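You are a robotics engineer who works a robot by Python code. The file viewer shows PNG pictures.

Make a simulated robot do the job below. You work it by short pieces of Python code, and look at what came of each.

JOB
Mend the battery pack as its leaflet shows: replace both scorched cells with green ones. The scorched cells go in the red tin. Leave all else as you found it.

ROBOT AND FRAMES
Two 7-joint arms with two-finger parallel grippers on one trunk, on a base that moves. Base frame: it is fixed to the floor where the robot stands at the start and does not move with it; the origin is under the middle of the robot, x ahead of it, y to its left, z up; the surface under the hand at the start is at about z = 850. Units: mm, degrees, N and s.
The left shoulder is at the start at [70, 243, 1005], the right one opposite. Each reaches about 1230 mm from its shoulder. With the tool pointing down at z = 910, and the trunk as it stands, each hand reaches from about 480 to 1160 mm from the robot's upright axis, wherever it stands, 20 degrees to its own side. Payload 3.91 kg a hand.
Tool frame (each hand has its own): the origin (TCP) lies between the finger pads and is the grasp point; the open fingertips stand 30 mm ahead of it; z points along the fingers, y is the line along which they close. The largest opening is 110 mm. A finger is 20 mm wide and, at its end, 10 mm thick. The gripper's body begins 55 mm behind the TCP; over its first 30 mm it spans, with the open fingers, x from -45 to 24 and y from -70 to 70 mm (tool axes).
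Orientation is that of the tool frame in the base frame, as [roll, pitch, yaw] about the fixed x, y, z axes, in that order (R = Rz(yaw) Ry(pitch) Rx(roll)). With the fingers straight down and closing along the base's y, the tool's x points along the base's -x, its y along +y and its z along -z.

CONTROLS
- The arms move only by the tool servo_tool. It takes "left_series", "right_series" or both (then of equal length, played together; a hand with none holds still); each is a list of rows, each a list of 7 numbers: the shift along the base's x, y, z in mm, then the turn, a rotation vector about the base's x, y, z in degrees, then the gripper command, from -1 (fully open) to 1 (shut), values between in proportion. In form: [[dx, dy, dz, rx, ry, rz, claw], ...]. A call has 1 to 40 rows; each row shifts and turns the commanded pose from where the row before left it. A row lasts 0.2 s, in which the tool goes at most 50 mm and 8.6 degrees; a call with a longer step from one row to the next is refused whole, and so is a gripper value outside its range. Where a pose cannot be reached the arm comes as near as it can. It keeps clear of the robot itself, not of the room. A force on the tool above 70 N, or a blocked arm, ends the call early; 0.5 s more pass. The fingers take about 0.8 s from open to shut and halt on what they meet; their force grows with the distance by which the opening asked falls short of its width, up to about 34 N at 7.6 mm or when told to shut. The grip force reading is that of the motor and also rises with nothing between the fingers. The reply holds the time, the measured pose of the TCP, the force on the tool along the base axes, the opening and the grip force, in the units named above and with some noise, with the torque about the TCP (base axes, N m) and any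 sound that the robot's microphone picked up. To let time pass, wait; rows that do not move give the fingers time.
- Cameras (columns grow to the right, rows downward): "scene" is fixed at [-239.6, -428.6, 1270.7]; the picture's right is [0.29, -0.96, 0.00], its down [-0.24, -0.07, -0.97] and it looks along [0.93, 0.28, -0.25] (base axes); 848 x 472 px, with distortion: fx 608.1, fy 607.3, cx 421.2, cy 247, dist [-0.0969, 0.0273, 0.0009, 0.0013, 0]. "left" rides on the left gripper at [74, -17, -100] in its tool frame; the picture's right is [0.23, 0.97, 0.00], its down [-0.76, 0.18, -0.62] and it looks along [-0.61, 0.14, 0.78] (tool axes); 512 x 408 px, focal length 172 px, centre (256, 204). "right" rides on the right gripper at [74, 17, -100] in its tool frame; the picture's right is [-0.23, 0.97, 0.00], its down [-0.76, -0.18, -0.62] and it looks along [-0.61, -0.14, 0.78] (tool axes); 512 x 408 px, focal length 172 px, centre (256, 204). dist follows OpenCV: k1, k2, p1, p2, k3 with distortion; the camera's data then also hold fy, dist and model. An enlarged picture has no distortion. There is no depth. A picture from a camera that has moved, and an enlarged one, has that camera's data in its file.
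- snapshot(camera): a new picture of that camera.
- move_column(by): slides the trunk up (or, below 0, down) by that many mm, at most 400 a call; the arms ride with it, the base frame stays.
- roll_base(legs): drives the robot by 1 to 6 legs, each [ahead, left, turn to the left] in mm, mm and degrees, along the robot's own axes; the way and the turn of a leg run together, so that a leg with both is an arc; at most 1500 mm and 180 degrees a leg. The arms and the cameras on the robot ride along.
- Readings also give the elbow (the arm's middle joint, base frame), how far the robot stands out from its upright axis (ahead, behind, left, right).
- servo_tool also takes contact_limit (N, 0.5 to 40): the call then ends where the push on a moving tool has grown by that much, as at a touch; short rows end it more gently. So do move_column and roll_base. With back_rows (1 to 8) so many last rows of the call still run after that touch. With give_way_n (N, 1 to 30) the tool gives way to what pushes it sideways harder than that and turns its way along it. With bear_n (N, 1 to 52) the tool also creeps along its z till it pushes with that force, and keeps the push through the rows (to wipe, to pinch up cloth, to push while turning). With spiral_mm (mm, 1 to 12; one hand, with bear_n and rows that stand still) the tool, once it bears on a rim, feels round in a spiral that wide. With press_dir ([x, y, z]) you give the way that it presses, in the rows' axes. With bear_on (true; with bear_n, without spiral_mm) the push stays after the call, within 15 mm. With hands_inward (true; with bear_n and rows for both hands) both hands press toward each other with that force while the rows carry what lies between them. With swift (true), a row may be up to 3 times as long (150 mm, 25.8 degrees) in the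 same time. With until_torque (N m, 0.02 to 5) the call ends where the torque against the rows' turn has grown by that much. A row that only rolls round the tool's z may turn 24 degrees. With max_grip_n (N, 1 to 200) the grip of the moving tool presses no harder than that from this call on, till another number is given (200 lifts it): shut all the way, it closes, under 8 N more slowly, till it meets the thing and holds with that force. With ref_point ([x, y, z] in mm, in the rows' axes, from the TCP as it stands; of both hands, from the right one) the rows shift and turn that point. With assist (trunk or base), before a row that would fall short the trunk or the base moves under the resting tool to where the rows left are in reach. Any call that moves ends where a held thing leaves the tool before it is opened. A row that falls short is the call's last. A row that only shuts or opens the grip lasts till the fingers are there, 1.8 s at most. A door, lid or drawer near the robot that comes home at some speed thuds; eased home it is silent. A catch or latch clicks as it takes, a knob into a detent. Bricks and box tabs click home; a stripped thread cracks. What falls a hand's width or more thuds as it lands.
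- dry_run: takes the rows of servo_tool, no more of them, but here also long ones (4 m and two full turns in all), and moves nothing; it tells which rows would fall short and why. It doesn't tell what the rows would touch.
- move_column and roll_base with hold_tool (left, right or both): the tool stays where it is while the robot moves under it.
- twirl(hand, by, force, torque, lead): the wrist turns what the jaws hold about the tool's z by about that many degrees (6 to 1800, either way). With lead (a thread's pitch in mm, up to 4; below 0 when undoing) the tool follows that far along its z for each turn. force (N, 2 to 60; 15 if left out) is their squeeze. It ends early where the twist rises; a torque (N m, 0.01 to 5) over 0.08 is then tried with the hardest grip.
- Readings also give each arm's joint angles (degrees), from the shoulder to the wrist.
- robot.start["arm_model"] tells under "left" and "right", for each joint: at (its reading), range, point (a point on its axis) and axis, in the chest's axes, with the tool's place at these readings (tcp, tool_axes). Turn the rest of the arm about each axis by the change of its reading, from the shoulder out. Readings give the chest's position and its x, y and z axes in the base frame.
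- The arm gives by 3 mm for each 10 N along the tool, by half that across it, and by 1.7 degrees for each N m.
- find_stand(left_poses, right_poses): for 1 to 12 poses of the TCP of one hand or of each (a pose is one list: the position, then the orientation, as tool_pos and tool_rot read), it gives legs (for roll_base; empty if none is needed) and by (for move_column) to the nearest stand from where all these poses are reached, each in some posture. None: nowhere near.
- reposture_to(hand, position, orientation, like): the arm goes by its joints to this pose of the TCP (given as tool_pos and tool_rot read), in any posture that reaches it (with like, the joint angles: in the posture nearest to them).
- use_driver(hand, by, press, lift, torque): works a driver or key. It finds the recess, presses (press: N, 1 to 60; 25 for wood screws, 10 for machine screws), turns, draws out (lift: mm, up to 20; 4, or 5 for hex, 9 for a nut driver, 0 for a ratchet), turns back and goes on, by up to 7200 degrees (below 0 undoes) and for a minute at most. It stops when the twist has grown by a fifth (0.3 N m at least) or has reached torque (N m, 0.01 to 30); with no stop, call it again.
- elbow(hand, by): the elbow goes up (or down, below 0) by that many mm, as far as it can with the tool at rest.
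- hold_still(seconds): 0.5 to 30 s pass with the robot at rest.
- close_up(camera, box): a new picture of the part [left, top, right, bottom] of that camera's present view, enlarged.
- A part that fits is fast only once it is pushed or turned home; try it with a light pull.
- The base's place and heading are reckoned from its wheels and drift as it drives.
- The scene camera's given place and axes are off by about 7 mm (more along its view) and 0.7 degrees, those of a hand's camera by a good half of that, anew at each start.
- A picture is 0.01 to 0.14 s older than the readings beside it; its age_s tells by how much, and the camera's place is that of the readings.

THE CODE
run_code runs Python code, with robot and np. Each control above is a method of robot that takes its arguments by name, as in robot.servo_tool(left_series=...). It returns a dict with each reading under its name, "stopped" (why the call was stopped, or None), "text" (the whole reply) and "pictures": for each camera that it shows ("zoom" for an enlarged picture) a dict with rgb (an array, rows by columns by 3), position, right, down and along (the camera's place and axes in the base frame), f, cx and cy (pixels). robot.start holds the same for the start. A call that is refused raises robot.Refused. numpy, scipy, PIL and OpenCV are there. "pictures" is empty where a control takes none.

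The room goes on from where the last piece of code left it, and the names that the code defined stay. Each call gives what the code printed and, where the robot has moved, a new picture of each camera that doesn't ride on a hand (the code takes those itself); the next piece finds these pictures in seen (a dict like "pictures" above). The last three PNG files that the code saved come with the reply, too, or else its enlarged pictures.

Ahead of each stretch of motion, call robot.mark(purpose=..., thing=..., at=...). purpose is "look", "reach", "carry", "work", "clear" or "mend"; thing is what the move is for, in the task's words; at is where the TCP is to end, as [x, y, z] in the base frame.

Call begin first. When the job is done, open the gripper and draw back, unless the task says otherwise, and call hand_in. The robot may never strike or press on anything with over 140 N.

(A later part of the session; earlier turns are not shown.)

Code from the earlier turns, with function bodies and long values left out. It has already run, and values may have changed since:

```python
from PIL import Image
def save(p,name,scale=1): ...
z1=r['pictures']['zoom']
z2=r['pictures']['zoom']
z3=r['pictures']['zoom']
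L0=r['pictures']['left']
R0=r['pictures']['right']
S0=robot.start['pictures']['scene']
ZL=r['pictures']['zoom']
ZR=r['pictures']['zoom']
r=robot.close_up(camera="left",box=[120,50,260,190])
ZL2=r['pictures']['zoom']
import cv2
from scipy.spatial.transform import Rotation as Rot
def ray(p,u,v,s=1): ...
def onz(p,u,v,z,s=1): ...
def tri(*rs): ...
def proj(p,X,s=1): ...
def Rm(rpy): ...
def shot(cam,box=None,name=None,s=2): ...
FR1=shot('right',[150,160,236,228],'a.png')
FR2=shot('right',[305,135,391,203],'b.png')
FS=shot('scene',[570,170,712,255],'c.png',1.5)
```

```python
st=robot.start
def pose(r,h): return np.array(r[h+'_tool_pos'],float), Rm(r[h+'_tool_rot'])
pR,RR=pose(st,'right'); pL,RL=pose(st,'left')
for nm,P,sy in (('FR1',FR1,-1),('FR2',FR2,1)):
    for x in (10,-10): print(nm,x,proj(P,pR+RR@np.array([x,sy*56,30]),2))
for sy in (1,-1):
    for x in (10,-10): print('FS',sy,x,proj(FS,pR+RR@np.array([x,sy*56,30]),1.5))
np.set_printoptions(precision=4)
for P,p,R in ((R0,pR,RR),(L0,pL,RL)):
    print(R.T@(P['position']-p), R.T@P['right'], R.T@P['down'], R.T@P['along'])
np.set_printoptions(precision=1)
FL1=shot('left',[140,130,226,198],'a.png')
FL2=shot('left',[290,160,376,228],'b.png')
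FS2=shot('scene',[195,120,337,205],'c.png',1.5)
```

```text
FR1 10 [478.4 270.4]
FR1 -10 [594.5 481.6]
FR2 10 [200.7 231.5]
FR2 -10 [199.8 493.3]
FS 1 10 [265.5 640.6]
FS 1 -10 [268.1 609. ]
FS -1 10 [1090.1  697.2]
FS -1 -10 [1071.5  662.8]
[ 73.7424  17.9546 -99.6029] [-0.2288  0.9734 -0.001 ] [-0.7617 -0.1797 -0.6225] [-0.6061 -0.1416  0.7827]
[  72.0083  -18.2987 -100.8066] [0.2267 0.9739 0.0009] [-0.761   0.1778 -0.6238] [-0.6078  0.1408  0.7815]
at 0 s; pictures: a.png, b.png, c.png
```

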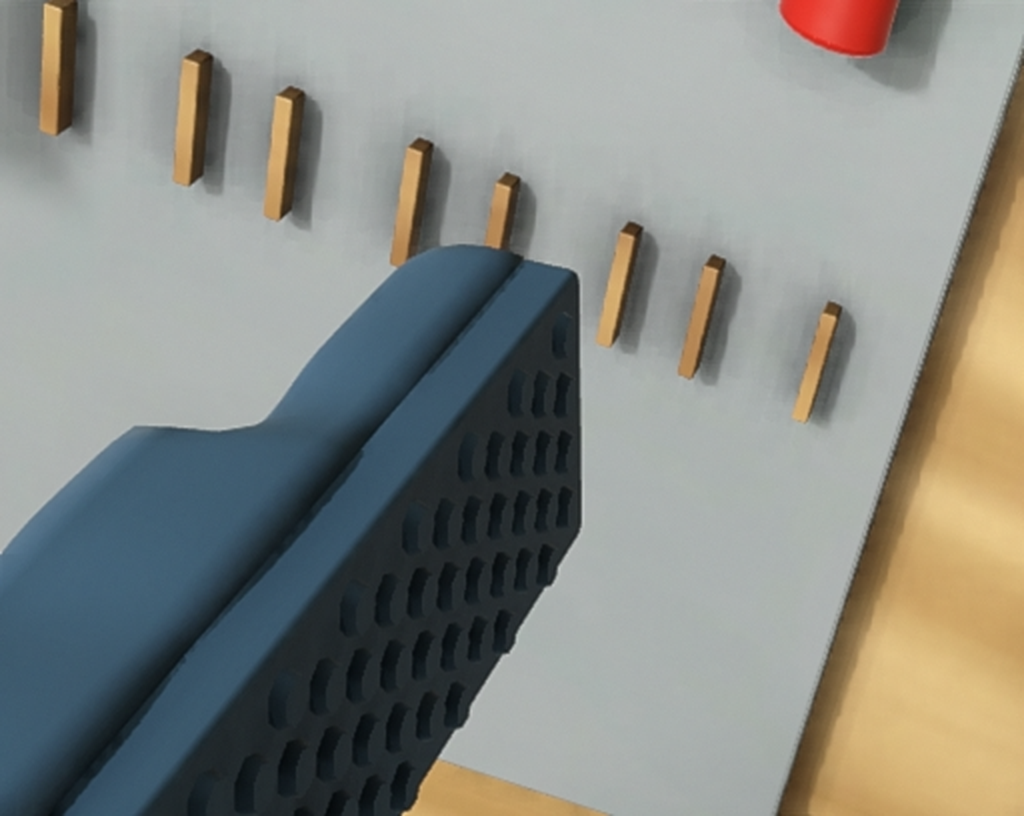

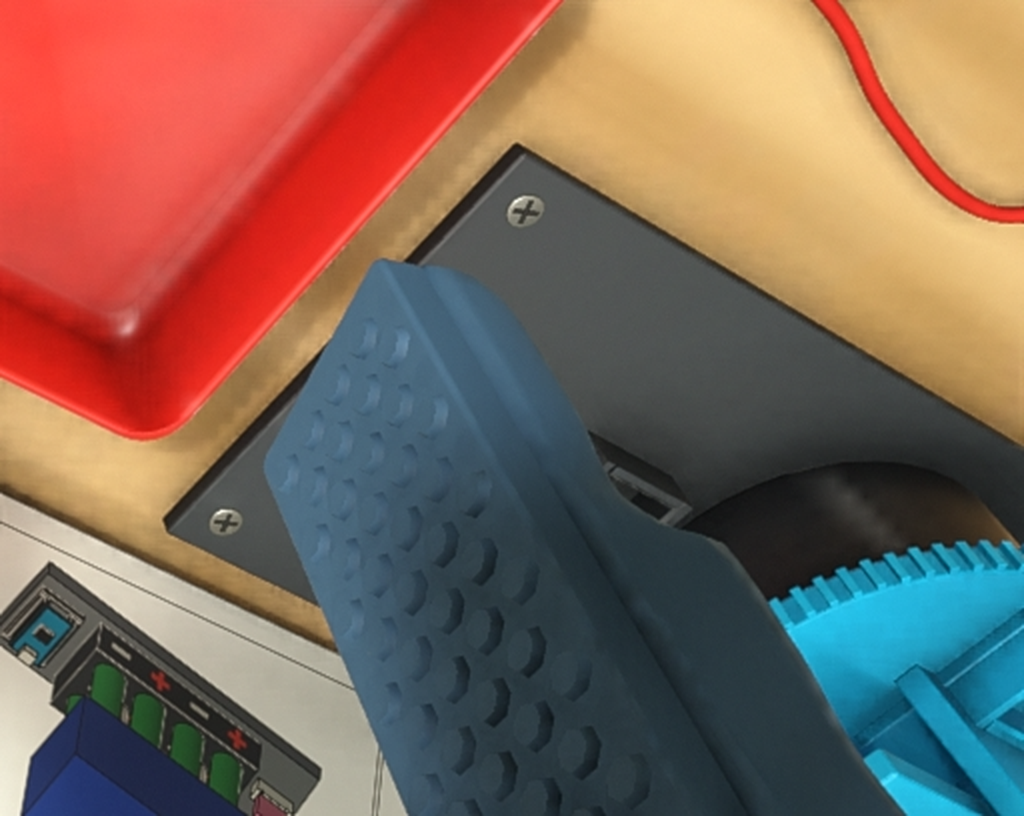

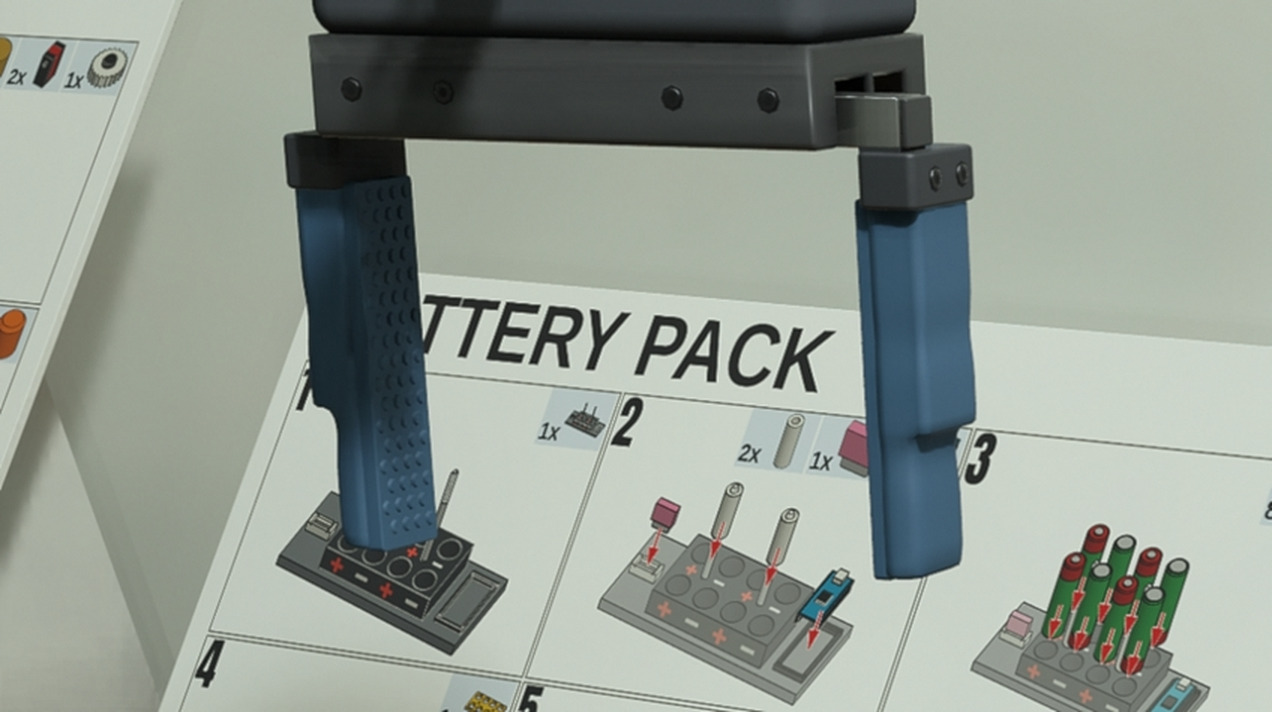

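```python
from scipy.optimize import least_squares
for p,c in ((z1,'scene'),(z2,'scene'),(z3,'scene'),(ZL,'left'),(ZL2,'left'),(ZR,'right'),(L0,'left'),(R0,'right'),(S0,'scene')): p['cam']=c
CAL={c:np.zeros(6) for c in ('scene','left','right')}
def cor(p,cal=None):
    c=(cal or CAL)[p['cam']]
    A=np.array([p['right'],p['down'],p['along']],float).T
    U,_,Vt=np.linalg.svd(A); A=U@Vt
    q=dict(p); q['position']=np.array(p['position'])+A@c[:3]
    B=A@Rot.from_rotvec(np.radians(c[3:])).as_matrix()
    q['right'],q['down'],q['along']=B.T
    return q
def norm_uv(p,u,v,s):
    o,d=ray(p,u,v,s); A=np.array([p['right'],p['down'],p['along']],float).T
    e=np.linalg.solve(A,d); return e[:2]/e[2]
OBS=[]   # (pic,name or ('tip',p,R,sx,sy,w),nuv,sigma(rad))
def ob(p,name,u,v,s=2,sig=1.0):
    OBS.append((p,name,norm_uv(p,u,v,s),np.hypot(sig/p['f'],0.0012)))
def tipo(pp,RRm,sx,sy,w): return ('tip',pp,RRm,sx,sy,w)
ob(FR1,tipo(pR,RR,1,-1,110),489,228); ob(FR1,tipo(pR,RR,-1,-1,110),599,436)
ob(FR2,tipo(pR,RR,1,1,110),233,186); ob(FR2,tipo(pR,RR,-1,1,110),229,443)
ob(FL1,tipo(pL,RL,1,-1,110),578,272); ob(FL1,tipo(pL,RL,-1,-1,110),581,529)
ob(FL2,tipo(pL,RL,1,1,110),377,259); ob(FL2,tipo(pL,RL,-1,1,110),265,464)
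ob(FS,tipo(pR,RR,1,1,110),181,584,1.5); ob(FS,tipo(pR,RR,1,-1,110),986,642,1.5); ob(FS,tipo(pR,RR,-1,-1,110),971,610,1.5)
ob(FS2,tipo(pL,RL,1,1,110),386,549,1.5); ob(FS2,tipo(pL,RL,-1,1,110),437,539,1.5); ob(FS2,tipo(pL,RL,1,-1,110),875,578,1.5)
for n,a,b,c in (('cFL',(232,108),(362,411),(942,378)),('cBL',(307,62),(428,727),(775,596)),('cFR',(497,156),None,(483,392)),
               ('cFLb',(232,195),(503,408),None),('bFL',(159,306),(790,460),(768,255)),('bFR',(572,396),None,(194,279)),
               ('kFL',(245,277),(597,420),(683,298)),('kFR',(487,324),(88,192),(330,310)),
               ('p1',(276,304),(556,389),(617,289)),('m1',(333,317),(442,338),(533,292)),('p2',(391,329),(323,283),(450,296)),('m2',(451,342),(198,227),(369,298))):
    if a: ob(z2,n,*a,1)
    if b: ob(ZL,n,*b)
    if c: ob(ZR,n,*c)
ob(z3,'matFL',96,292,1); ob(ZL2,'matFL',792,272)
ob(z3,'g1',453,329,1); ob(ZL,'g1',913,403); ob(ZR,'g1',950,152)
ob(z3,'g2',188,269,1); ob(ZL2,'g2',680,289)
ob(z3,'matBL',494,80,1); ob(L0,'matBL',410,401); ob(ZR,'matBL',828,744)
ob(S0,'matBR',1282,668); ob(R0,'matBR',527,437)
PTS={}
def bundle(verbose=True):
    global FG
    names=sorted({o[1] for o in OBS if isinstance(o[1],str)})
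    names=[n for n in names if sum(1 for o in OBS if isinstance(o[1],str) and o[1]==n)>1]
    for n in names:
        if n not in PTS:
            rs=[]
            for o in OBS:
                if isinstance(o[1],str) and o[1]==n:
                    q=cor(o[0]); d=o[2][0]*q['right']+o[2][1]*q['down']+q['along']; rs.append((q['position'],d/np.linalg.norm(d)))
            PTS[n]=tri(*rs)[0]
    cams=['scene','left','right']; idx={n:i for i,n in enumerate(names)}
    use=[o for o in OBS if not isinstance(o[1],str) or o[1] in idx]
    def res(x):
        cal={c:x[6*i:6*i+6] for i,c in enumerate(cams)}; fg=x[18:21]; P=x[21:].reshape(-1,3); out=[]; cache={}
        for p,n,uv,sg in use:
            if id(p) not in cache: cache[id(p)]=cor(p,cal)
            q=cache[id(p)]
            if isinstance(n,str): X=P[idx[n]]
            else: X=n[1]+n[2]@np.array([n[3]*(10+fg[0]),n[4]*(n[5]/2+1+fg[1]),30+fg[2]]); sg=np.hypot(sg,0.7/np.linalg.norm(X-q['position']))
            d=X-q['position']; z=d@q['along']
            out+=[((d@q['right'])/z-uv[0])/sg,((d@q['down'])/z-uv[1])/sg]
        out+=list(cal['scene']/np.array([6,6,10,.6,.6,.6]))+list(cal['left']/np.array([3,3,4,.4,.4,.4]))+list(cal['right']/np.array([3,3,4,.4,.4,.4]))+list(fg/np.array([.5,.7,1.]))
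        return np.array(out)
    x0=np.concatenate([CAL[c] for c in cams]+[FG]+[PTS[n] for n in names])
    s=least_squares(res,x0,loss='soft_l1',f_scale=1.5)
    for i,c in enumerate(cams): CAL[c]=s.x[6*i:6*i+6]
    FG=s.x[18:21]
    for n in names: PTS[n]=s.x[21:].reshape(-1,3)[idx[n]]
    rr=res(s.x)[:2*len(use)].reshape(-1,2)
    if verbose:
        print({c:np.round(CAL[c],2).tolist() for c in cams},FG,'rms',np.sqrt((rr**2).mean()))
        for o,e in zip(use,rr):
            if np.abs(e).max()>2: print('big',o[0]['cam'],o[1] if isinstance(o[1],str) else 'tip',e)
FG=np.zeros(3)
bundle()
for n in PTS: print(n,PTS[n])
```

```text
{'scene': [6.29, 2.1, -12.61, -0.46, 0.2, -0.01], 'left': [1.94, -1.17, 0.89, -0.06, -0.16, -0.01], 'right': [-1.17, 2.91, 1.48, -0.08, 0.0, -0.12]} [-0.3  0.1 -0.1] rms 0.323327773773943
bFL [ 624.  -126.   866.1]
bFR [ 590.1 -306.7  866.5]
cBL [ 685.6 -172.   960. ]
cFL [ 619.8 -160.   959.4]
cFLb [ 619.4 -159.7  921.6]
cFR [ 598.2 -272.7  958.6]
g1 [601.5 -88.  868.5]
g2 [623.5  24.9 867.7]
kFL [ 623.2 -164.3  884.7]
kFR [ 603.1 -271.   884.1]
m1 [ 614.9 -204.4  876.2]
m2 [ 605.  -255.5  876.3]
matBL [879.7   5.8 858.1]
matBR [ 773.1 -523.   860.7]
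matFL [612.3  57.8 858.9]
p1 [ 619.8 -178.6  876.4]
p2 [ 610.  -230.1  876.2]
at 0 s; pictures: none, as the robot has not moved
```

```python
from PIL import ImageDraw
def cray(p,u,v,s=2): return ray(cor(p),u,v,s)
def conz(p,u,v,z,s=2): return onz(cor(p),u,v,z,s)
def cproj(p,X,s=2):
    q=cor(p); d=np.array(X,float)-q['position']; z=d@q['along']
    return (np.stack([q['cx']+q['f']*(d@q['right'])/z, q['cy']+q['f']*(d@q['down'])/z],-1)+0.5)*s-0.5
def ortho(p,z,xr,yr,k=2,grid=50,name=None):
    xs=np.arange(xr[1],xr[0],-1/k); ys=np.arange(yr[1],yr[0],-1/k)
    X,Y=np.meshgrid(xs,ys,indexing='ij'); P=np.stack([X,Y,np.full_like(X,z)],-1)
    uv=cproj(p,P,1).astype(np.float32)
    im=cv2.remap(np.asarray(p['rgb']).astype(np.uint8),uv[...,0],uv[...,1],cv2.INTER_CUBIC)
    I=Image.fromarray(im); d=ImageDraw.Draw(I)
    if grid:
        for x in np.arange(np.ceil(xr[0]/grid)*grid,xr[1],grid): d.line([(0,(xr[1]-x)*k),(I.width,(xr[1]-x)*k)],fill=(255,255,0)); d.text((2,(xr[1]-x)*k),str(int(x)),fill=(255,0,255))
        for y in np.arange(np.ceil(yr[0]/grid)*grid,yr[1],grid): d.line([((yr[1]-y)*k,0),((yr[1]-y)*k,I.height)],fill=(255,255,0)); d.text(((yr[1]-y)*k+2,2),str(int(y)),fill=(255,0,255))
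    if name: I.save(name)
    return I
ortho(R0,859,(380,900),(-650,0),2,50,'a.png')
ortho(L0,859,(430,950),(-250,400),2,50,'b.png')
print('handle', tri(cray(z2,344,68,1),cray(ZL,122,480),cray(ZR,770,507)))
for uv in ((607,512),(770,507),(750,543),(585,548)): print(conz(ZR,*uv,969))
for uv in ((122,480),(140,537)): print(conz(ZL,*uv,969))
print('wall foot',conz(S0,1000,603,850),conz(S0,1300,660,850),conz(S0,760,548,850))
print('tin',[conz(L0,*uv,885) for uv in ((580,241),(679,310),(604,391),(520,348))])
print(tri(cray(L0,580,241),cray(S0,393,592)),tri(cray(L0,520,348),cray(S0,577,568)))
```

```text
handle (array([ 640.8, -201.2,  973.5]), array([0.2, 0.1, 0.1]))
[ 636.3 -238.5  969. ]
[ 644.4 -196.5  969. ]
[ 655.8 -196.8  969. ]
[ 647.4 -240.4  969. ]
[ 642.1 -206.2  969. ]
[ 653.  -208.4  969. ]
wall foot [ 893.9 -258.2  850. ] [ 823.3 -541.9  850. ] [994.8  36.1 850. ]
tin [array([624.2, 160.7, 885. ]), array([664.3, 286.5, 885. ]), array([781.5, 250. , 885. ]), array([746.7, 132.9, 885. ])]
(array([595.6, 184.4, 918.4]), array([38.4, 38.4])) (array([740.6, 130.2, 897.7]), array([1., 1.]))
at 0 s; pictures: a.png, b.png
```

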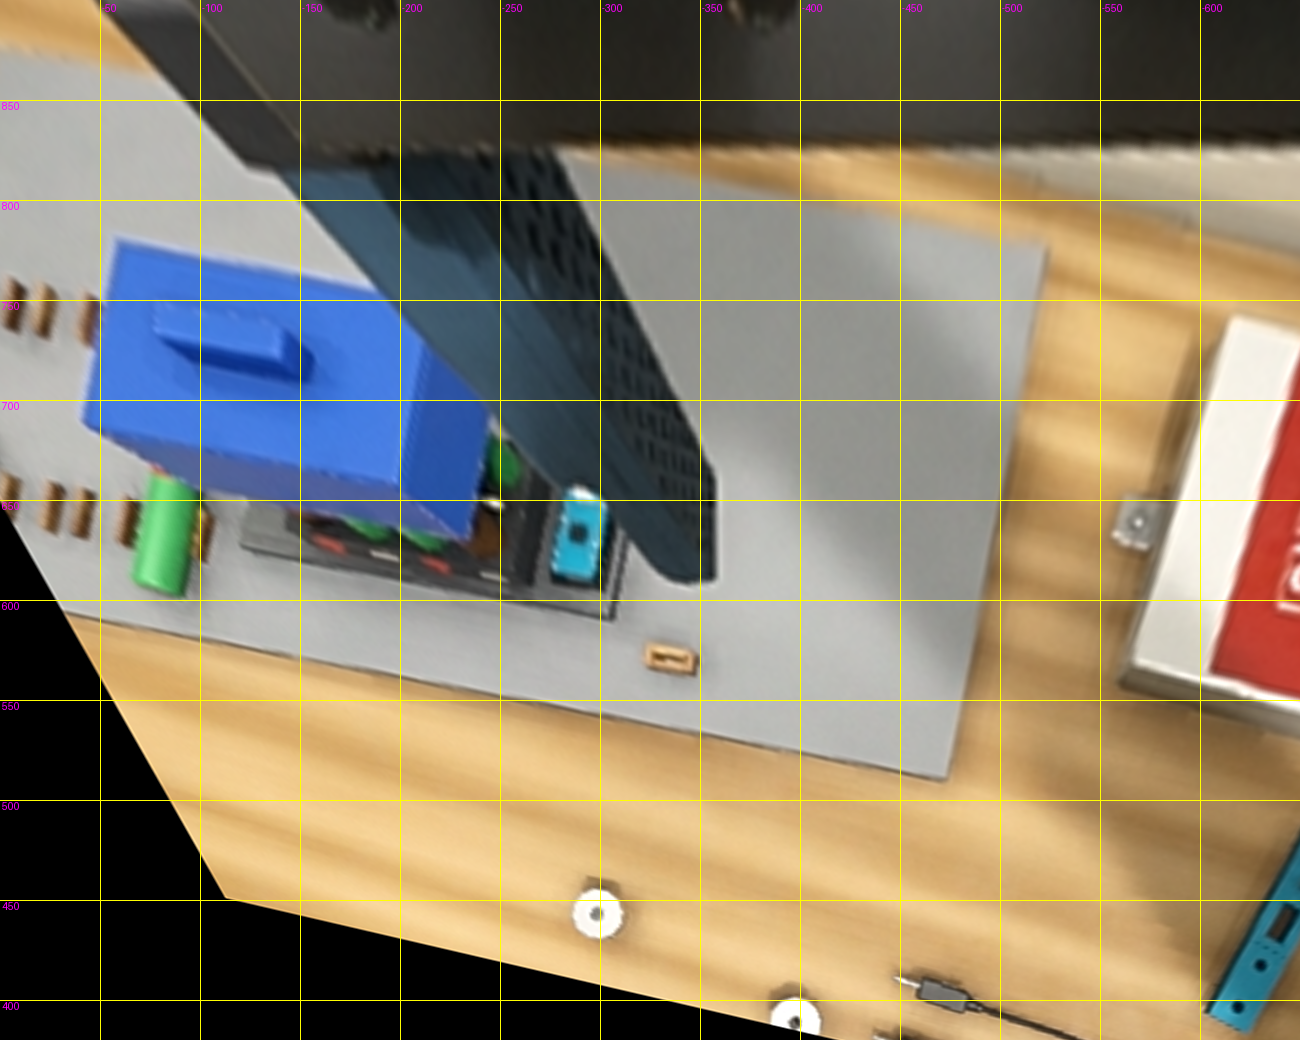

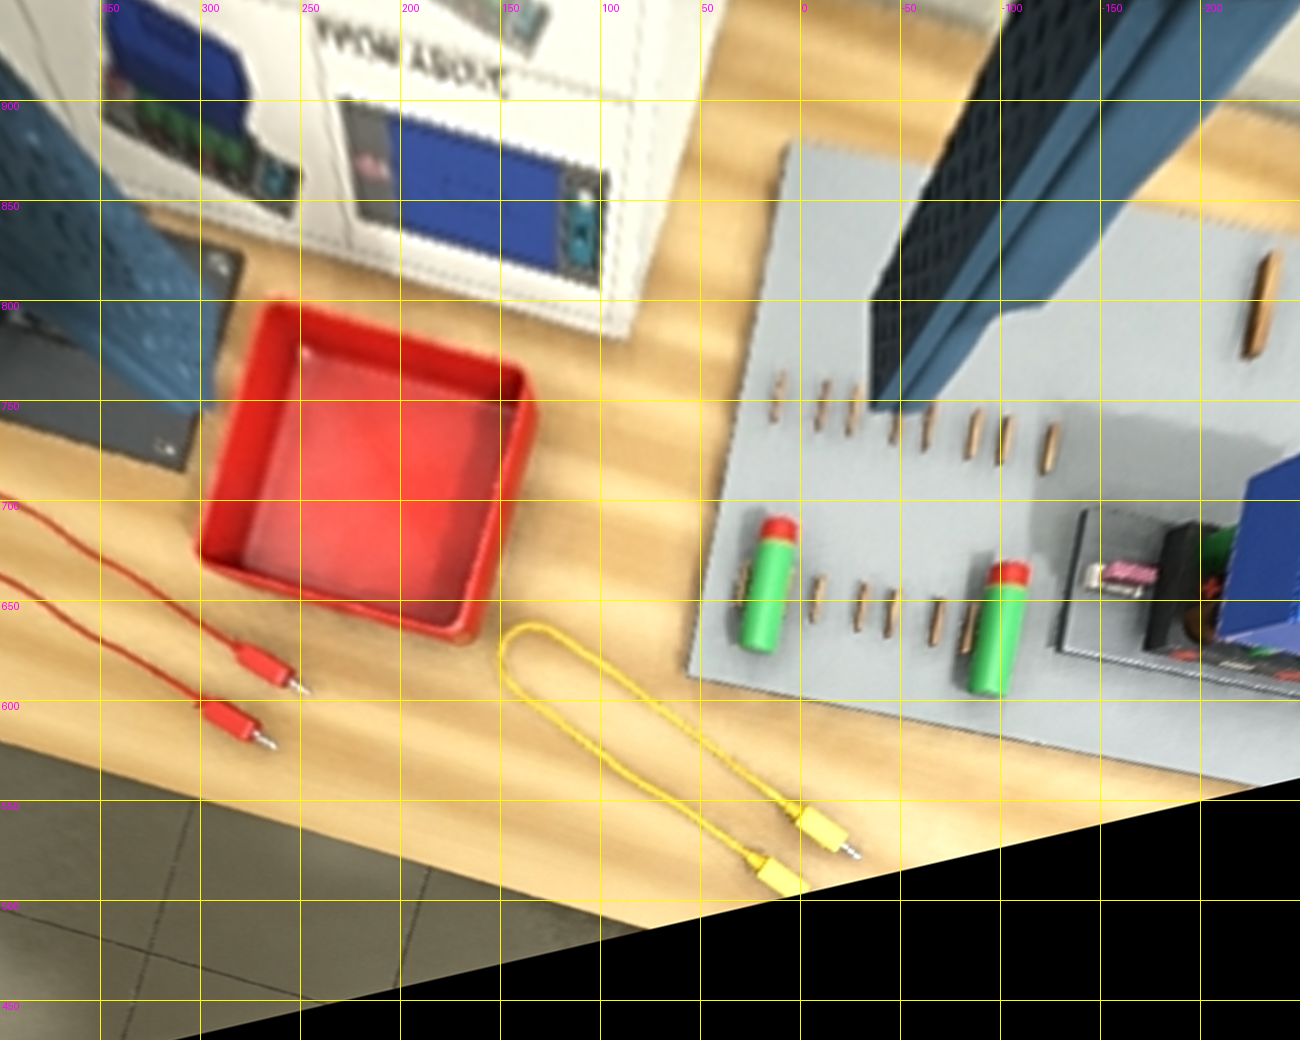

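```python
AZ=-10.8
C=np.array([641.9,-222.3,0.])
ea=np.array([np.cos(np.radians(AZ)),np.sin(np.radians(AZ)),0]); eb=np.array([-ea[1],ea[0],0]); ez=np.array([0,0,1.])
def W(a,b,z): return C+a*ea+b*eb+z*ez
def AB(X): d=np.array(X)-C; return np.array([d@ea,d@eb,d[2]])
def Rz(d): return Rot.from_euler('z',d,degrees=True).as_matrix()
RD=Rm([180,0,180])
RA=Rz(90+AZ)@RD      # fingers down, closing along the pack's short axis, camera on the right
last=dict(st)
CMD={h:[*pose(st,h),-1.0] for h in ('left','right')}
def cl(w): return float(np.clip(1-2*w/110,-1,1))
def smooth_path(P,rad):
    P=[np.array(p,float) for p in P]; out=[P[0]]
    for i in range(1,len(P)-1):
        a,b,c=P[i-1],P[i],P[i+1]; rr=rad[i-1] if hasattr(rad,'__len__') else rad
        l1=np.linalg.norm(b-a); l2=np.linalg.norm(c-b)
        r1=min(rr,l1*(0.9 if i==1 else .5)); r2=min(rr,l2*(0.9 if i==len(P)-2 else .5))
        s=b+(a-b)*r1/l1; e=b+(c-b)*r2/l2
        for t in np.linspace(0,1,12): out.append((1-t)**2*s+2*t*(1-t)*b+t*t*e)
    out.append(P[-1]); out=np.array(out)
    L=np.concatenate([[0],np.cumsum(np.linalg.norm(np.diff(out,axis=0),axis=1))])
    return out,L
def plan(h,pts,R=None,g=None,v=40,rad=30,rf=(0,1),gf=(0,1),wmax=8.0,start=None,ease=0.6,nmin=1):
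    p0,R0_,g0=start or CMD[h]
    R=R0_ if R is None else R; g=g0 if g is None else g
    out,L=smooth_path([p0]+list(pts),rad); rv=Rot.from_matrix(R@R0_.T).as_rotvec()
    for n in range(nmin,200):
        t=np.linspace(0,1,n+1); s=t-ease*np.sin(2*np.pi*t)/(2*np.pi)
        P=np.stack([np.interp(s*L[-1],L,out[:,k]) for k in range(3)],1)
        fr=np.clip((t-rf[0])/(rf[1]-rf[0]),0,1); fr=fr-0.3*np.sin(2*np.pi*fr)/(2*np.pi)
        if np.linalg.norm(np.diff(P,axis=0),axis=1).max()<=v and np.degrees(np.linalg.norm(rv))*np.diff(fr).max()<=wmax: break
    fg=np.clip((t-gf[0])/(gf[1]-gf[0]),0,1)
    rows=[[*(P[i+1]-P[i]),*np.degrees(rv*(fr[i+1]-fr[i])),g0+(g-g0)*fg[i+1]] for i in range(n)]
    return [[float(x) for x in r_] for r_ in rows]
def endof(h,rows,start=None):
    p,R,g=start or CMD[h]; p=p.copy()
    for r_ in rows: p=p+np.array(r_[:3]); R=Rot.from_rotvec(np.radians(r_[3:6])).as_matrix()@R; g=r_[6]
    return [p,R,g]
def rep(r,h):
    p,R=pose(r,h); e=np.degrees(Rot.from_matrix(R@CMD[h][1].T).as_rotvec()); f=np.array(r[h+'_force'])
    print(f"t={r['time']} {h} pos",p,'ab',np.round(AB(p),1),'err',p-CMD[h][0],'rerr',e,'F(a,b,z)',np.array([f@ea,f@eb,f[2]]),'T',r[h+'_ft_torque'],'w',r[h+'_width'],'gf',r[h+'_grasp_force'],'stop',r['stopped'])
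    ex=[l for l in r['text'].split('\n') if not l.startswith(('left_','right_','time','trunk','robot x','stands','chest'))]
    if ex: print('   ',ex)
def run(h,rows,**kw):
    global last
    r=robot.servo_tool(**{h+'_series':rows},**kw); last=r
    CMD[h]=endof(h,rows); rep(r,h)
    if r['stopped'] or any(k in kw for k in('bear_n','give_way_n')): CMD[h][0]=pose(r,h)[0]
    return r
def go(h,pts,R=None,g=None,kw={},tail=0,**k):
    rows=plan(h,pts,R,g,**k); rows+= [[0,0,0,0,0,0,rows[-1][6]]]*tail
    return run(h,rows,**kw)
def grip(h,g,n=1,**kw): return run(h,[[0,0,0,0,0,0,g]]*n,**kw)
def mark(p,t,at): robot.mark(purpose=p,thing=t,at=[float(x) for x in at])
rows=plan('right',[W(0,-40,1075),W(0,0,1025)],RA,cl(40),rad=60)
print(len(rows)); print(robot.dry_run(right_series=rows)['text'])
s=endof('right',rows)
for tgt in (W(0,0,990),W(138,-195,925),W(-35,-238,890),W(-10,-115,890)):
    d=tgt-s[0]; print(robot.dry_run(right_series=rows+[[*map(float,d),0,0,0,0]])['text'])
```

```text
13
every row is in reach
every row is in reach
every row is in reach
every row is in reach
every row is in reach
at 0 s; pictures: scene
```

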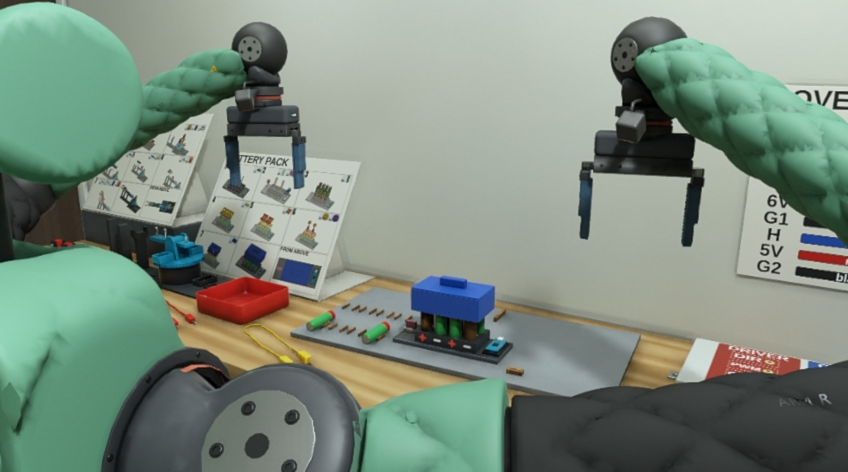

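```python
mark('reach','blue cover',W(0,0,991))
r=run('right',rows)
print(r['text'])
H1=shot('right',None,'a.png')
H1z=shot('right',[156,70,356,230],'b.png')
S1z=shot('scene',[380,215,540,375],'c.png',1.5)
print({k:v for k,v in H1.items() if k not in('rgb','r')})
```

```text
t=3.1 right pos [ 640.9 -219.8 1026. ] ab [  -1.5    2.3 1026. ] err [-1.   2.5  1. ] rerr [-0.   0.4 -0.1] F(a,b,z) [0.1 0.1 0. ] T [0.01, 0.01, -0.03] w 40.0 gf 0.0 stop None
    ["right joints allow a turn about the tool's z of: [190.0, -160.0]"]
time: 3.1
left_tool_pos: [634.4, 98.3, 1137.2]
left_tool_rot: [179.9, -0.1, -179.9]
left_force: [0.5, -0.5, 0.5]
left_ft_torque: [-0.02, 0.0, -0.02]
left_width: 109.9
left_grasp_force: 0.0
left_joint angles: [101.3, 36.0, -65.4, 109.9, -69.5, 115.4, -99.5]
left_elbow: [517.1, 536.6, 1107.9]
right_tool_pos: [640.9, -219.8, 1026.0]
right_tool_rot: [179.6, -0.1, -100.9]
right_force: [0.1, 0.1, 0.0]
right_ft_torque: [0.01, 0.01, -0.03]
right_width: 40.0
right_grasp_force: 0.0
right_joint angles: [114.0, 53.2, -93.1, 117.7, 110.0, -97.4, -13.7]
right_elbow: [395.1, -655.0, 1145.2]
right joints allow a turn about the tool's z of: [190.0, -160.0]
trunk travel left (down, up): [-450.0, 490.0]
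robot x, y, heading: [1.1, -2.8, -0.2]
stands out: [701.0, 270.0, 623.0, 736.0]
chest position: [9.7, -0.7, 1002.2]
chest axes: [[1.0, 0.0, -0.0094], [0.0, 1.0, 0.001], [0.0094, -0.001, 1.0]]
{'position': array([ 611.4, -288.7, 1126.5]), 'right': array([-0.9,  0.4,  0. ]), 'down': array([0.3, 0.7, 0.6]), 'along': array([ 0.3,  0.6, -0.8]), 'f': 172.3, 'cx': 256.0, 'cy': 204.0, 'age_s': 0.043, 'cam': 'right'}
at 3 s; pictures: scene, a.png, b.png, c.png
```

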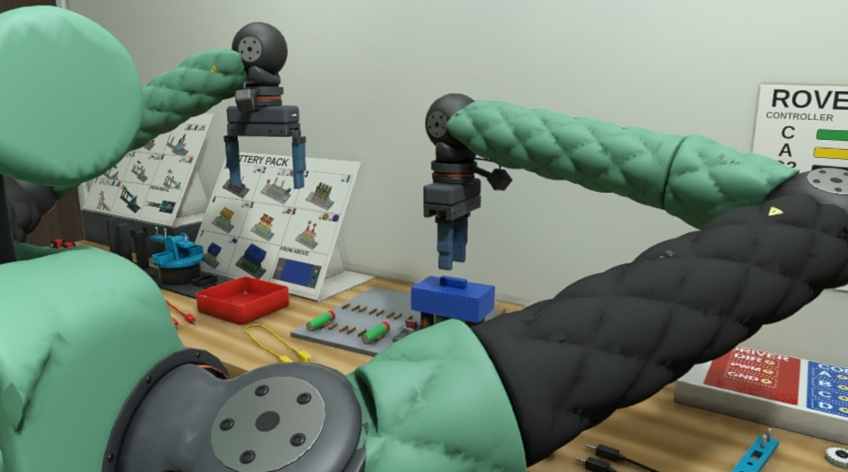

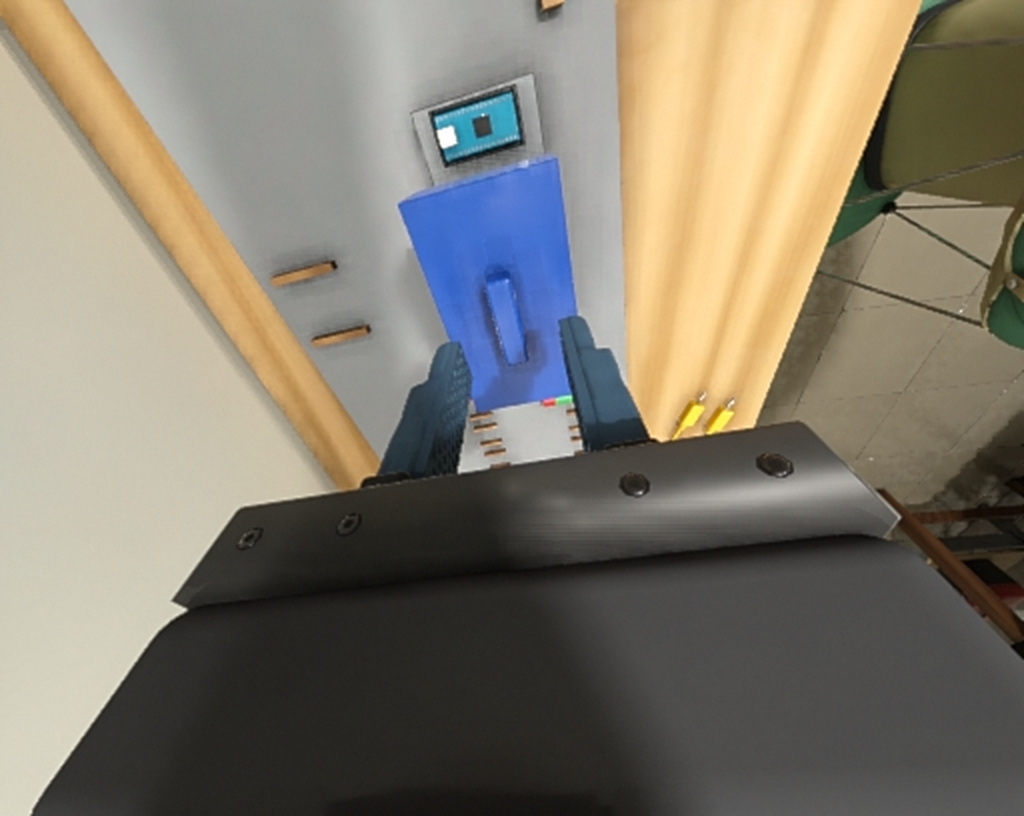

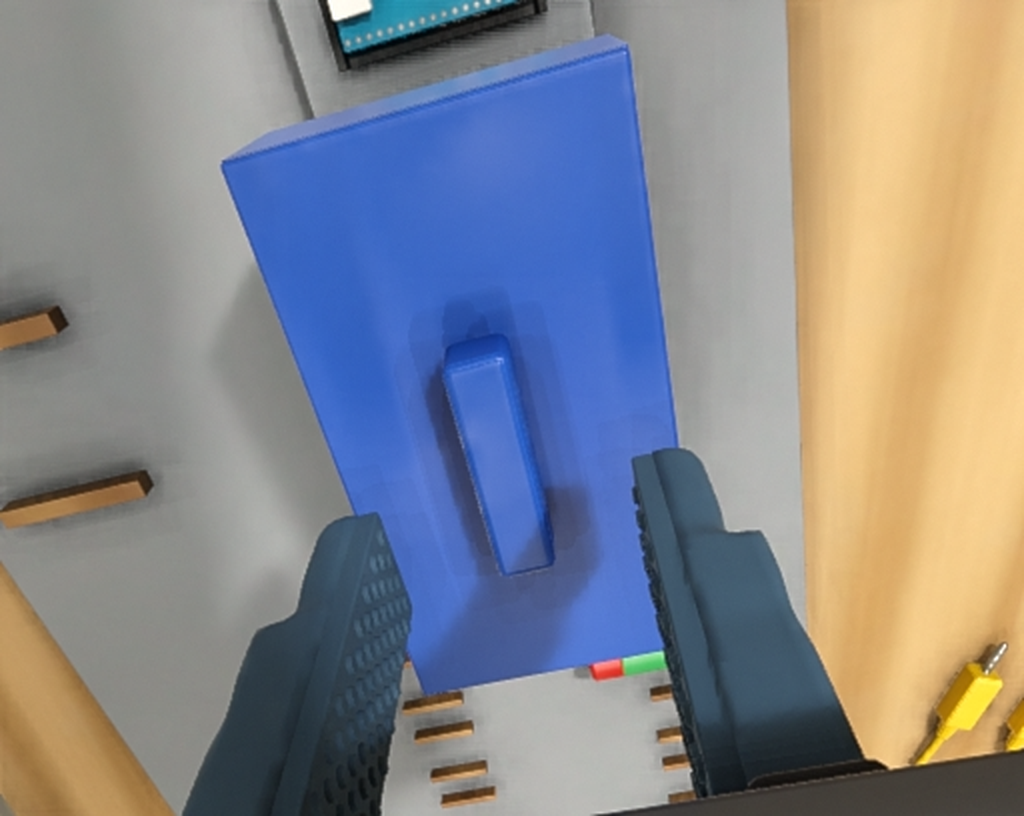

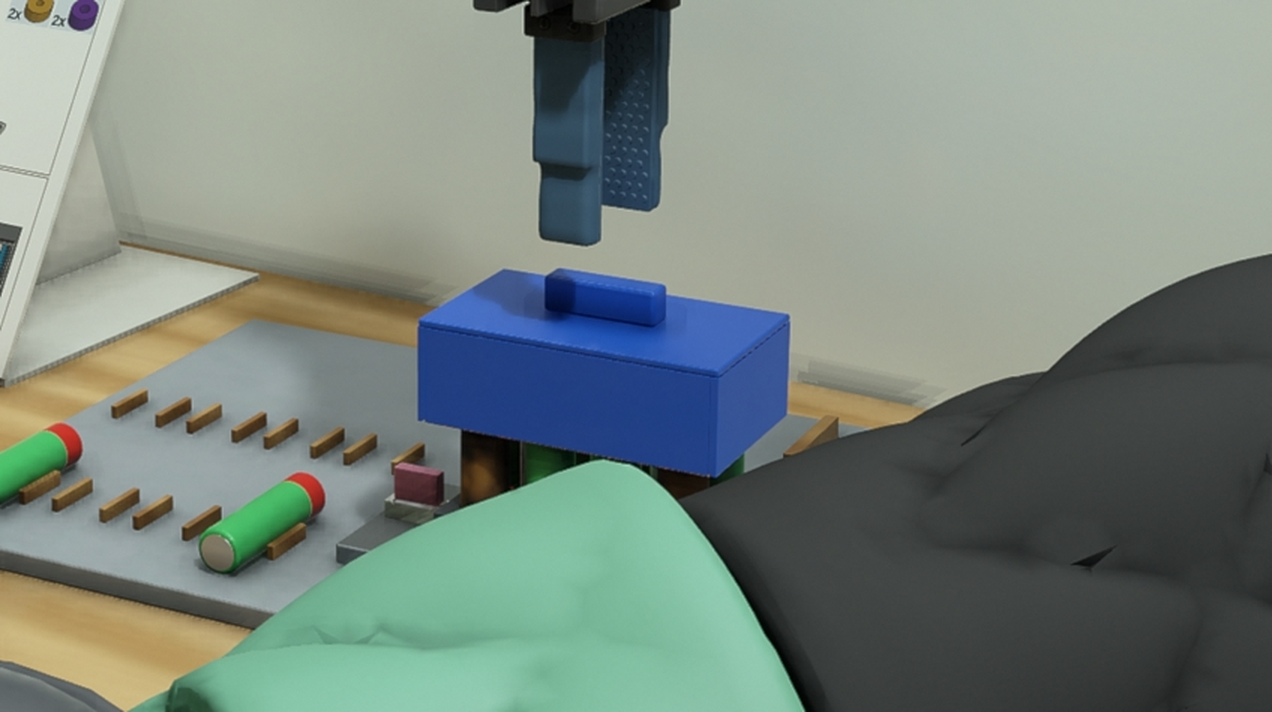

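```python
H1b=shot('right',[190,20,290,100],'a.png')
LZ1=shot('left',[0,10,130,114],'b.png')
p1,R1=pose(r,'right')
print('pred',[ (n,cproj(H1z,PTS[n])) for n in ('cFR','cBL','cFL')], cproj(H1b,PTS['bFR']))
print('tips',[cproj(H1z,p1+R1@np.array([sx*9.7,sy*21,30])) for sx,sy in((1,-1),(-1,-1),(1,1))])
print('scene',[cproj(S1z,p1+R1@np.array([sx*9.7,sy*21,30]),1.5) for sx,sy in((1,-1),(-1,-1),(1,1),(-1,1))])
```

```text
pred [('cFR', array([636.8,  35.2])), ('cBL', array([431.5, 686.1])), ('cFL', array([706.8, 631.2]))] [793.4 138.9]
tips [array([386.9, 505.7]), array([421.1, 602.2]), array([641.3, 451.4])]
scene [array([646.7, 210.6]), array([597.9, 203.6]), array([597.6, 240.3]), array([547.3, 232.7])]
at 3 s; pictures: a.png, b.png
```

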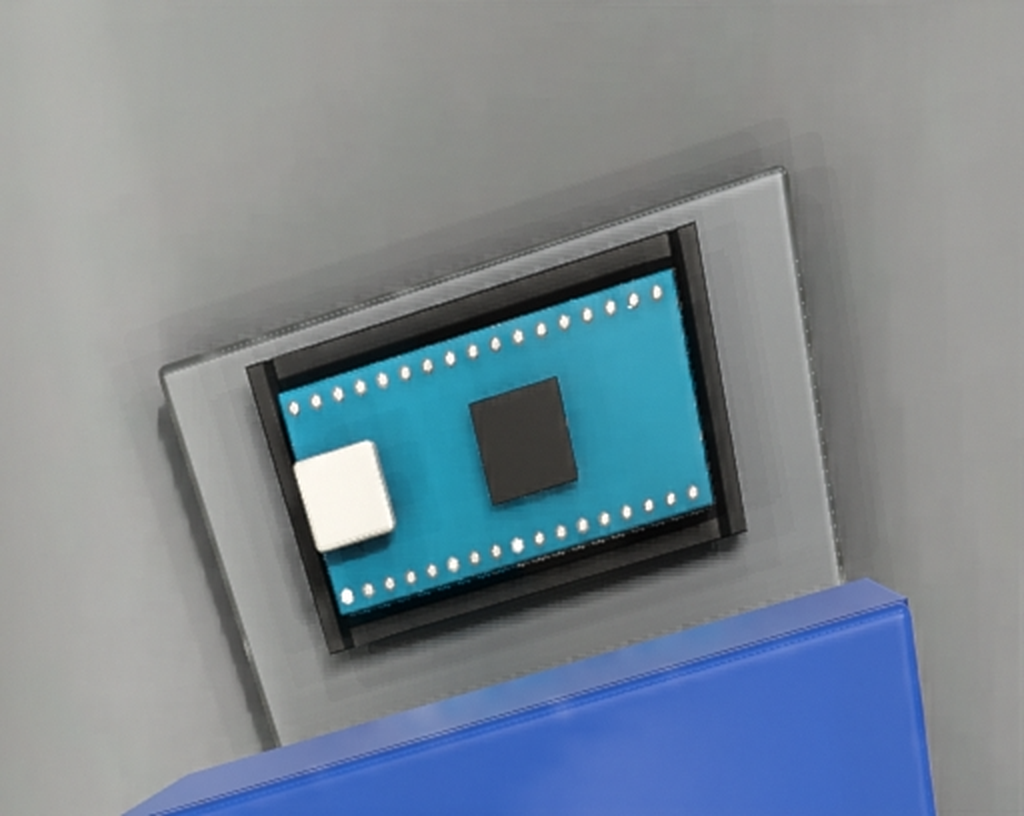

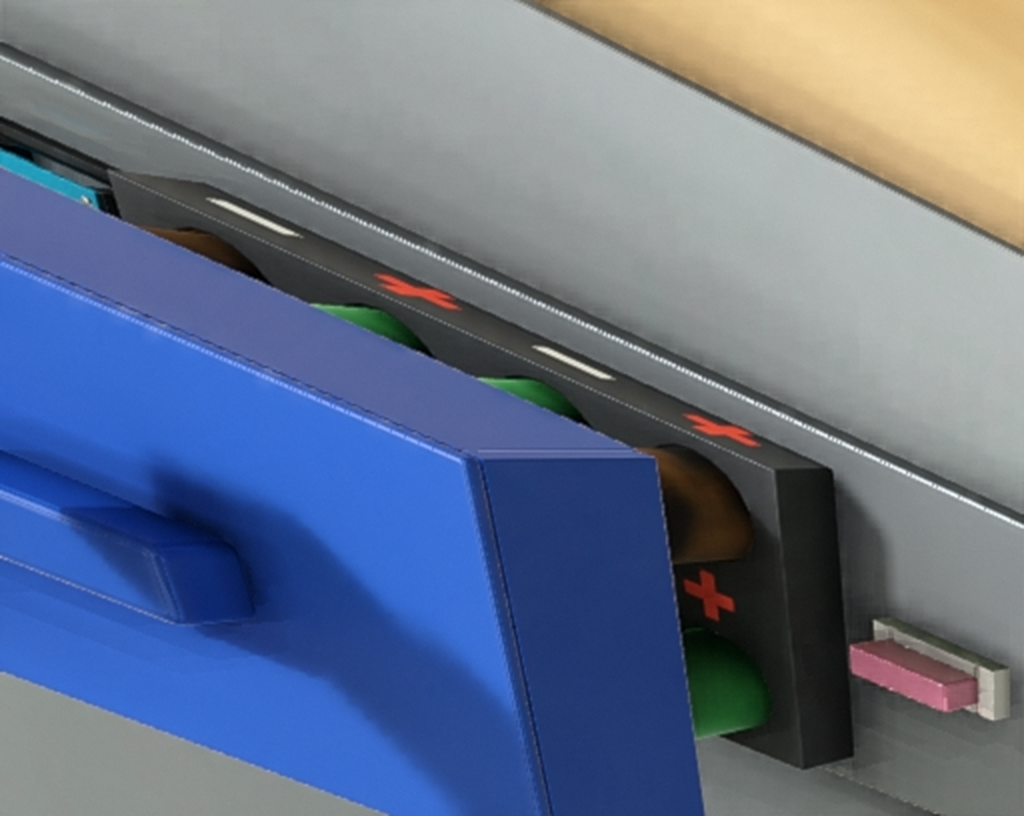

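```python
ob(H1z,'cFR',629,46); ob(H1z,'cBR',222,163); ob(H1z,'cBL',425,694); ob(z2,'cBR',560,101,1)
ob(H1b,'bFR',786,169); ob(H1b,'bBR',160,371); ob(z2,'bBR',632,327,1)
ob(H1b,'chip',524,440); ob(FR2,'chip',626,230); ob(z2,'chip',564,332,1)
ob(H1b,'pcbFR',673,268); ob(FR2,'pcbFR',594,117); ob(H1b,'pcbFL',713,505); ob(FR2,'pcbFL',719,113)
ob(H1z,tipo(p1,R1,1,-1,40),378,514); ob(H1z,tipo(p1,R1,-1,-1,40),411,607); ob(H1z,tipo(p1,R1,1,1,40),633,458)
ob(S1z,tipo(p1,R1,1,-1,40),650,211,1.5); ob(S1z,tipo(p1,R1,1,1,40),601,242,1.5)
bundle()
for n in PTS: print(n,PTS[n],AB(PTS[n]))
print([AB(conz(H1z,*uv,973.5)) for uv in((447,372),(506,358),(552,565),(500,575))])
```

```text
{'scene': [5.23, 1.37, -12.84, -0.49, 0.24, 0.06], 'left': [1.39, -1.47, 0.76, -0.21, 0.05, -0.02], 'right': [-0.51, 2.4, 1.37, -0.1, -0.04, 0.05]} [-0.3  0.2 -0.1] rms 0.4515766580050177
bFL [ 625.  -125.1  865.9] [-34.8  92.3 865.9]
bFR [ 590.7 -305.   865.6] [-34.8 -90.8 865.6]
cBL [ 686.8 -171.1  959.9] [ 34.5  58.7 959.9]
cFL [ 620.7 -159.1  959.3] [-32.7  58.1 959.3]
cFLb [ 620.3 -158.8  921.4] [-33.2  58.4 921.4]
cFR [ 598.8 -271.9  958.3] [-33.  -56.8 958.3]
g1 [602.4 -87.1 868.5] [-64.1 125.4 868.5]
g2 [624.1  25.7 867.9] [-63.9 240.3 867.9]
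kFL [ 624.2 -163.3  884.4] [-28.4  54.7 884.4]
kFR [ 604.3 -269.8  883.4] [-28.1 -53.7 883.4]
m1 [ 616.  -203.3  875.8] [-29.   13.8 875.8]
m2 [ 606.2 -254.4  875.6] [-29.1 -38.2 875.6]
matBL [882.2   7.1 857.4] [193.  270.4 857.4]
matBR [ 773.3 -522.7  860.1] [ 185.4 -270.5  860.1]
matFL [612.8  58.6 859.1] [-81.2 270.5 859.1]
p1 [ 620.8 -177.6  876.1] [-29.1  40.  876.1]
p2 [ 611.1 -229.   875.7] [-29.  -12.4 875.7]
bBR [ 661.1 -318.4  866.4] [ 36.8 -90.8 866.4]
cBR [ 665.5 -284.7  959.7] [ 34.9 -56.9 959.7]
chip [ 625.8 -295.8  876.6] [ -2.  -75.2 876.6]
pcbFL [ 609.1 -282.1  874.4] [-21.  -64.9 874.4]
pcbFR [ 605.1 -302.1  874. ] [-21.2 -85.3 874. ]
[array([  6.2, -19.6, 973.5]), array([ -4.3, -19.5, 973.5]), array([ -3.7,  22.6, 973.5]), array([  7.1,  22.5, 973.5])]
at 3 s; pictures: none, as the robot has not moved
```

```python
C=W(0.9,0.7,0)
def err(h): return pose(last,h)[0]-CMD[h][0]
go('right',[W(0,0,992)-err('right')],v=15,tail=1)
H2=shot('right',[176,90,336,218],'a.png')
```

```text
t=5.1 right pos [ 642.2 -221.8  993.1] ab [ -0.7  -0.2 993.1] err [-1.7  2.5  2.1] rerr [ 0.1  0.3 -0. ] F(a,b,z) [-0.1  0.2 -0.8] T [0.0, -0.03, 0.0] w 40.0 gf 0.1 stop None
    ["right joints allow a turn about the tool's z of: [190.0, -160.0]"]
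at 5 s; pictures: scene, a.png
```

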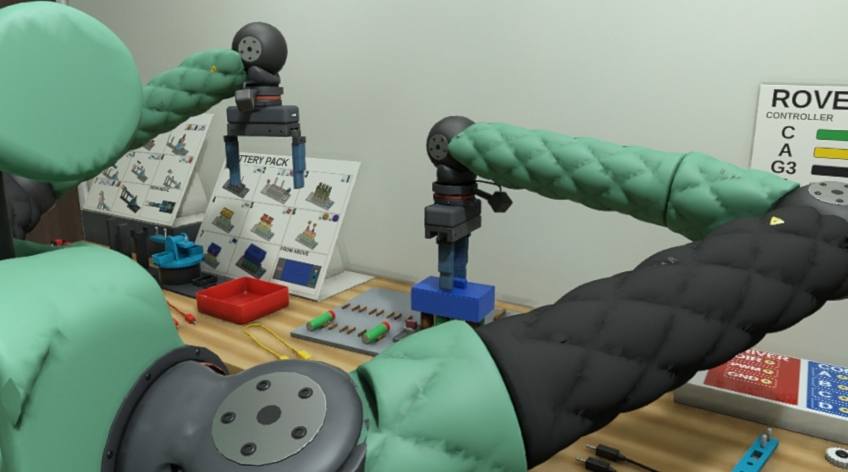

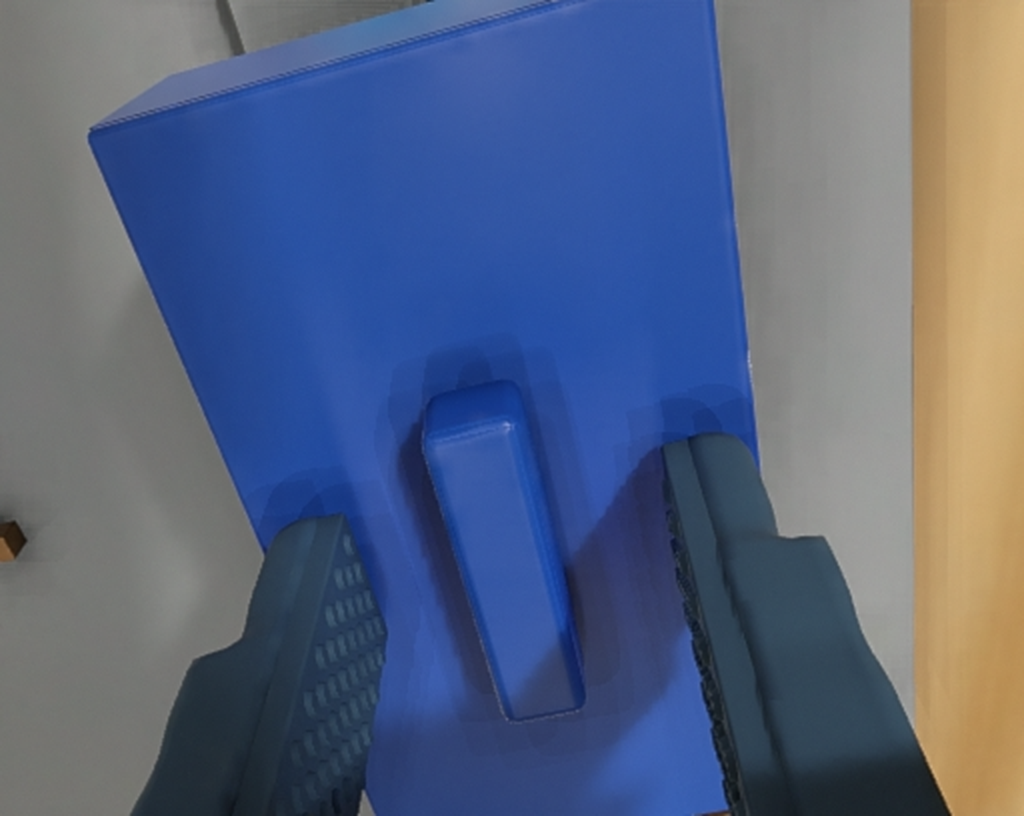

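```python
r=grip('right',1,max_grip_n=25)
COVER_HOME=pose(r,'right'); COVER_CMD=[x.copy() if hasattr(x,'copy') else x for x in CMD['right']]
mark('carry','blue cover',W(138,-195,931))
r=go('right',[CMD['right'][0]+[0,0,15]],v=5,kw=dict(contact_limit=12))
S=shot('scene',[380,215,540,375],'c.png',1.5)
LZ=shot('left',[0,10,170,146],'b.png')
```

```text
t=6.4 right pos [ 642.7 -222.2  992.7] ab [ -0.1  -0.5 992.7] err [-1.2  2.1  1.7] rerr [ 0.2 -0.1 -0. ] F(a,b,z) [ 3.  -0.4 -0.4] T [0.09, -0.03, 0.03] w 11.3 gf 22.7 stop None
    ["right joints allow a turn about the tool's z of: [190.0, -160.0]"]
t=7.8 right pos [ 642.9 -223.  1008. ] ab [   0.2   -1.2 1008. ] err [-1.   1.3  2. ] rerr [ 0.1 -0.1 -0.1] F(a,b,z) [-0.6 -0.  -0.7] T [-0.04, 0.02, -0.01] w 11.3 gf 22.7 stop None
    ["right joints allow a turn about the tool's z of: [190.0, -160.0]", 'heard: pop']
at 8 s; pictures: scene, c.png, b.png
```

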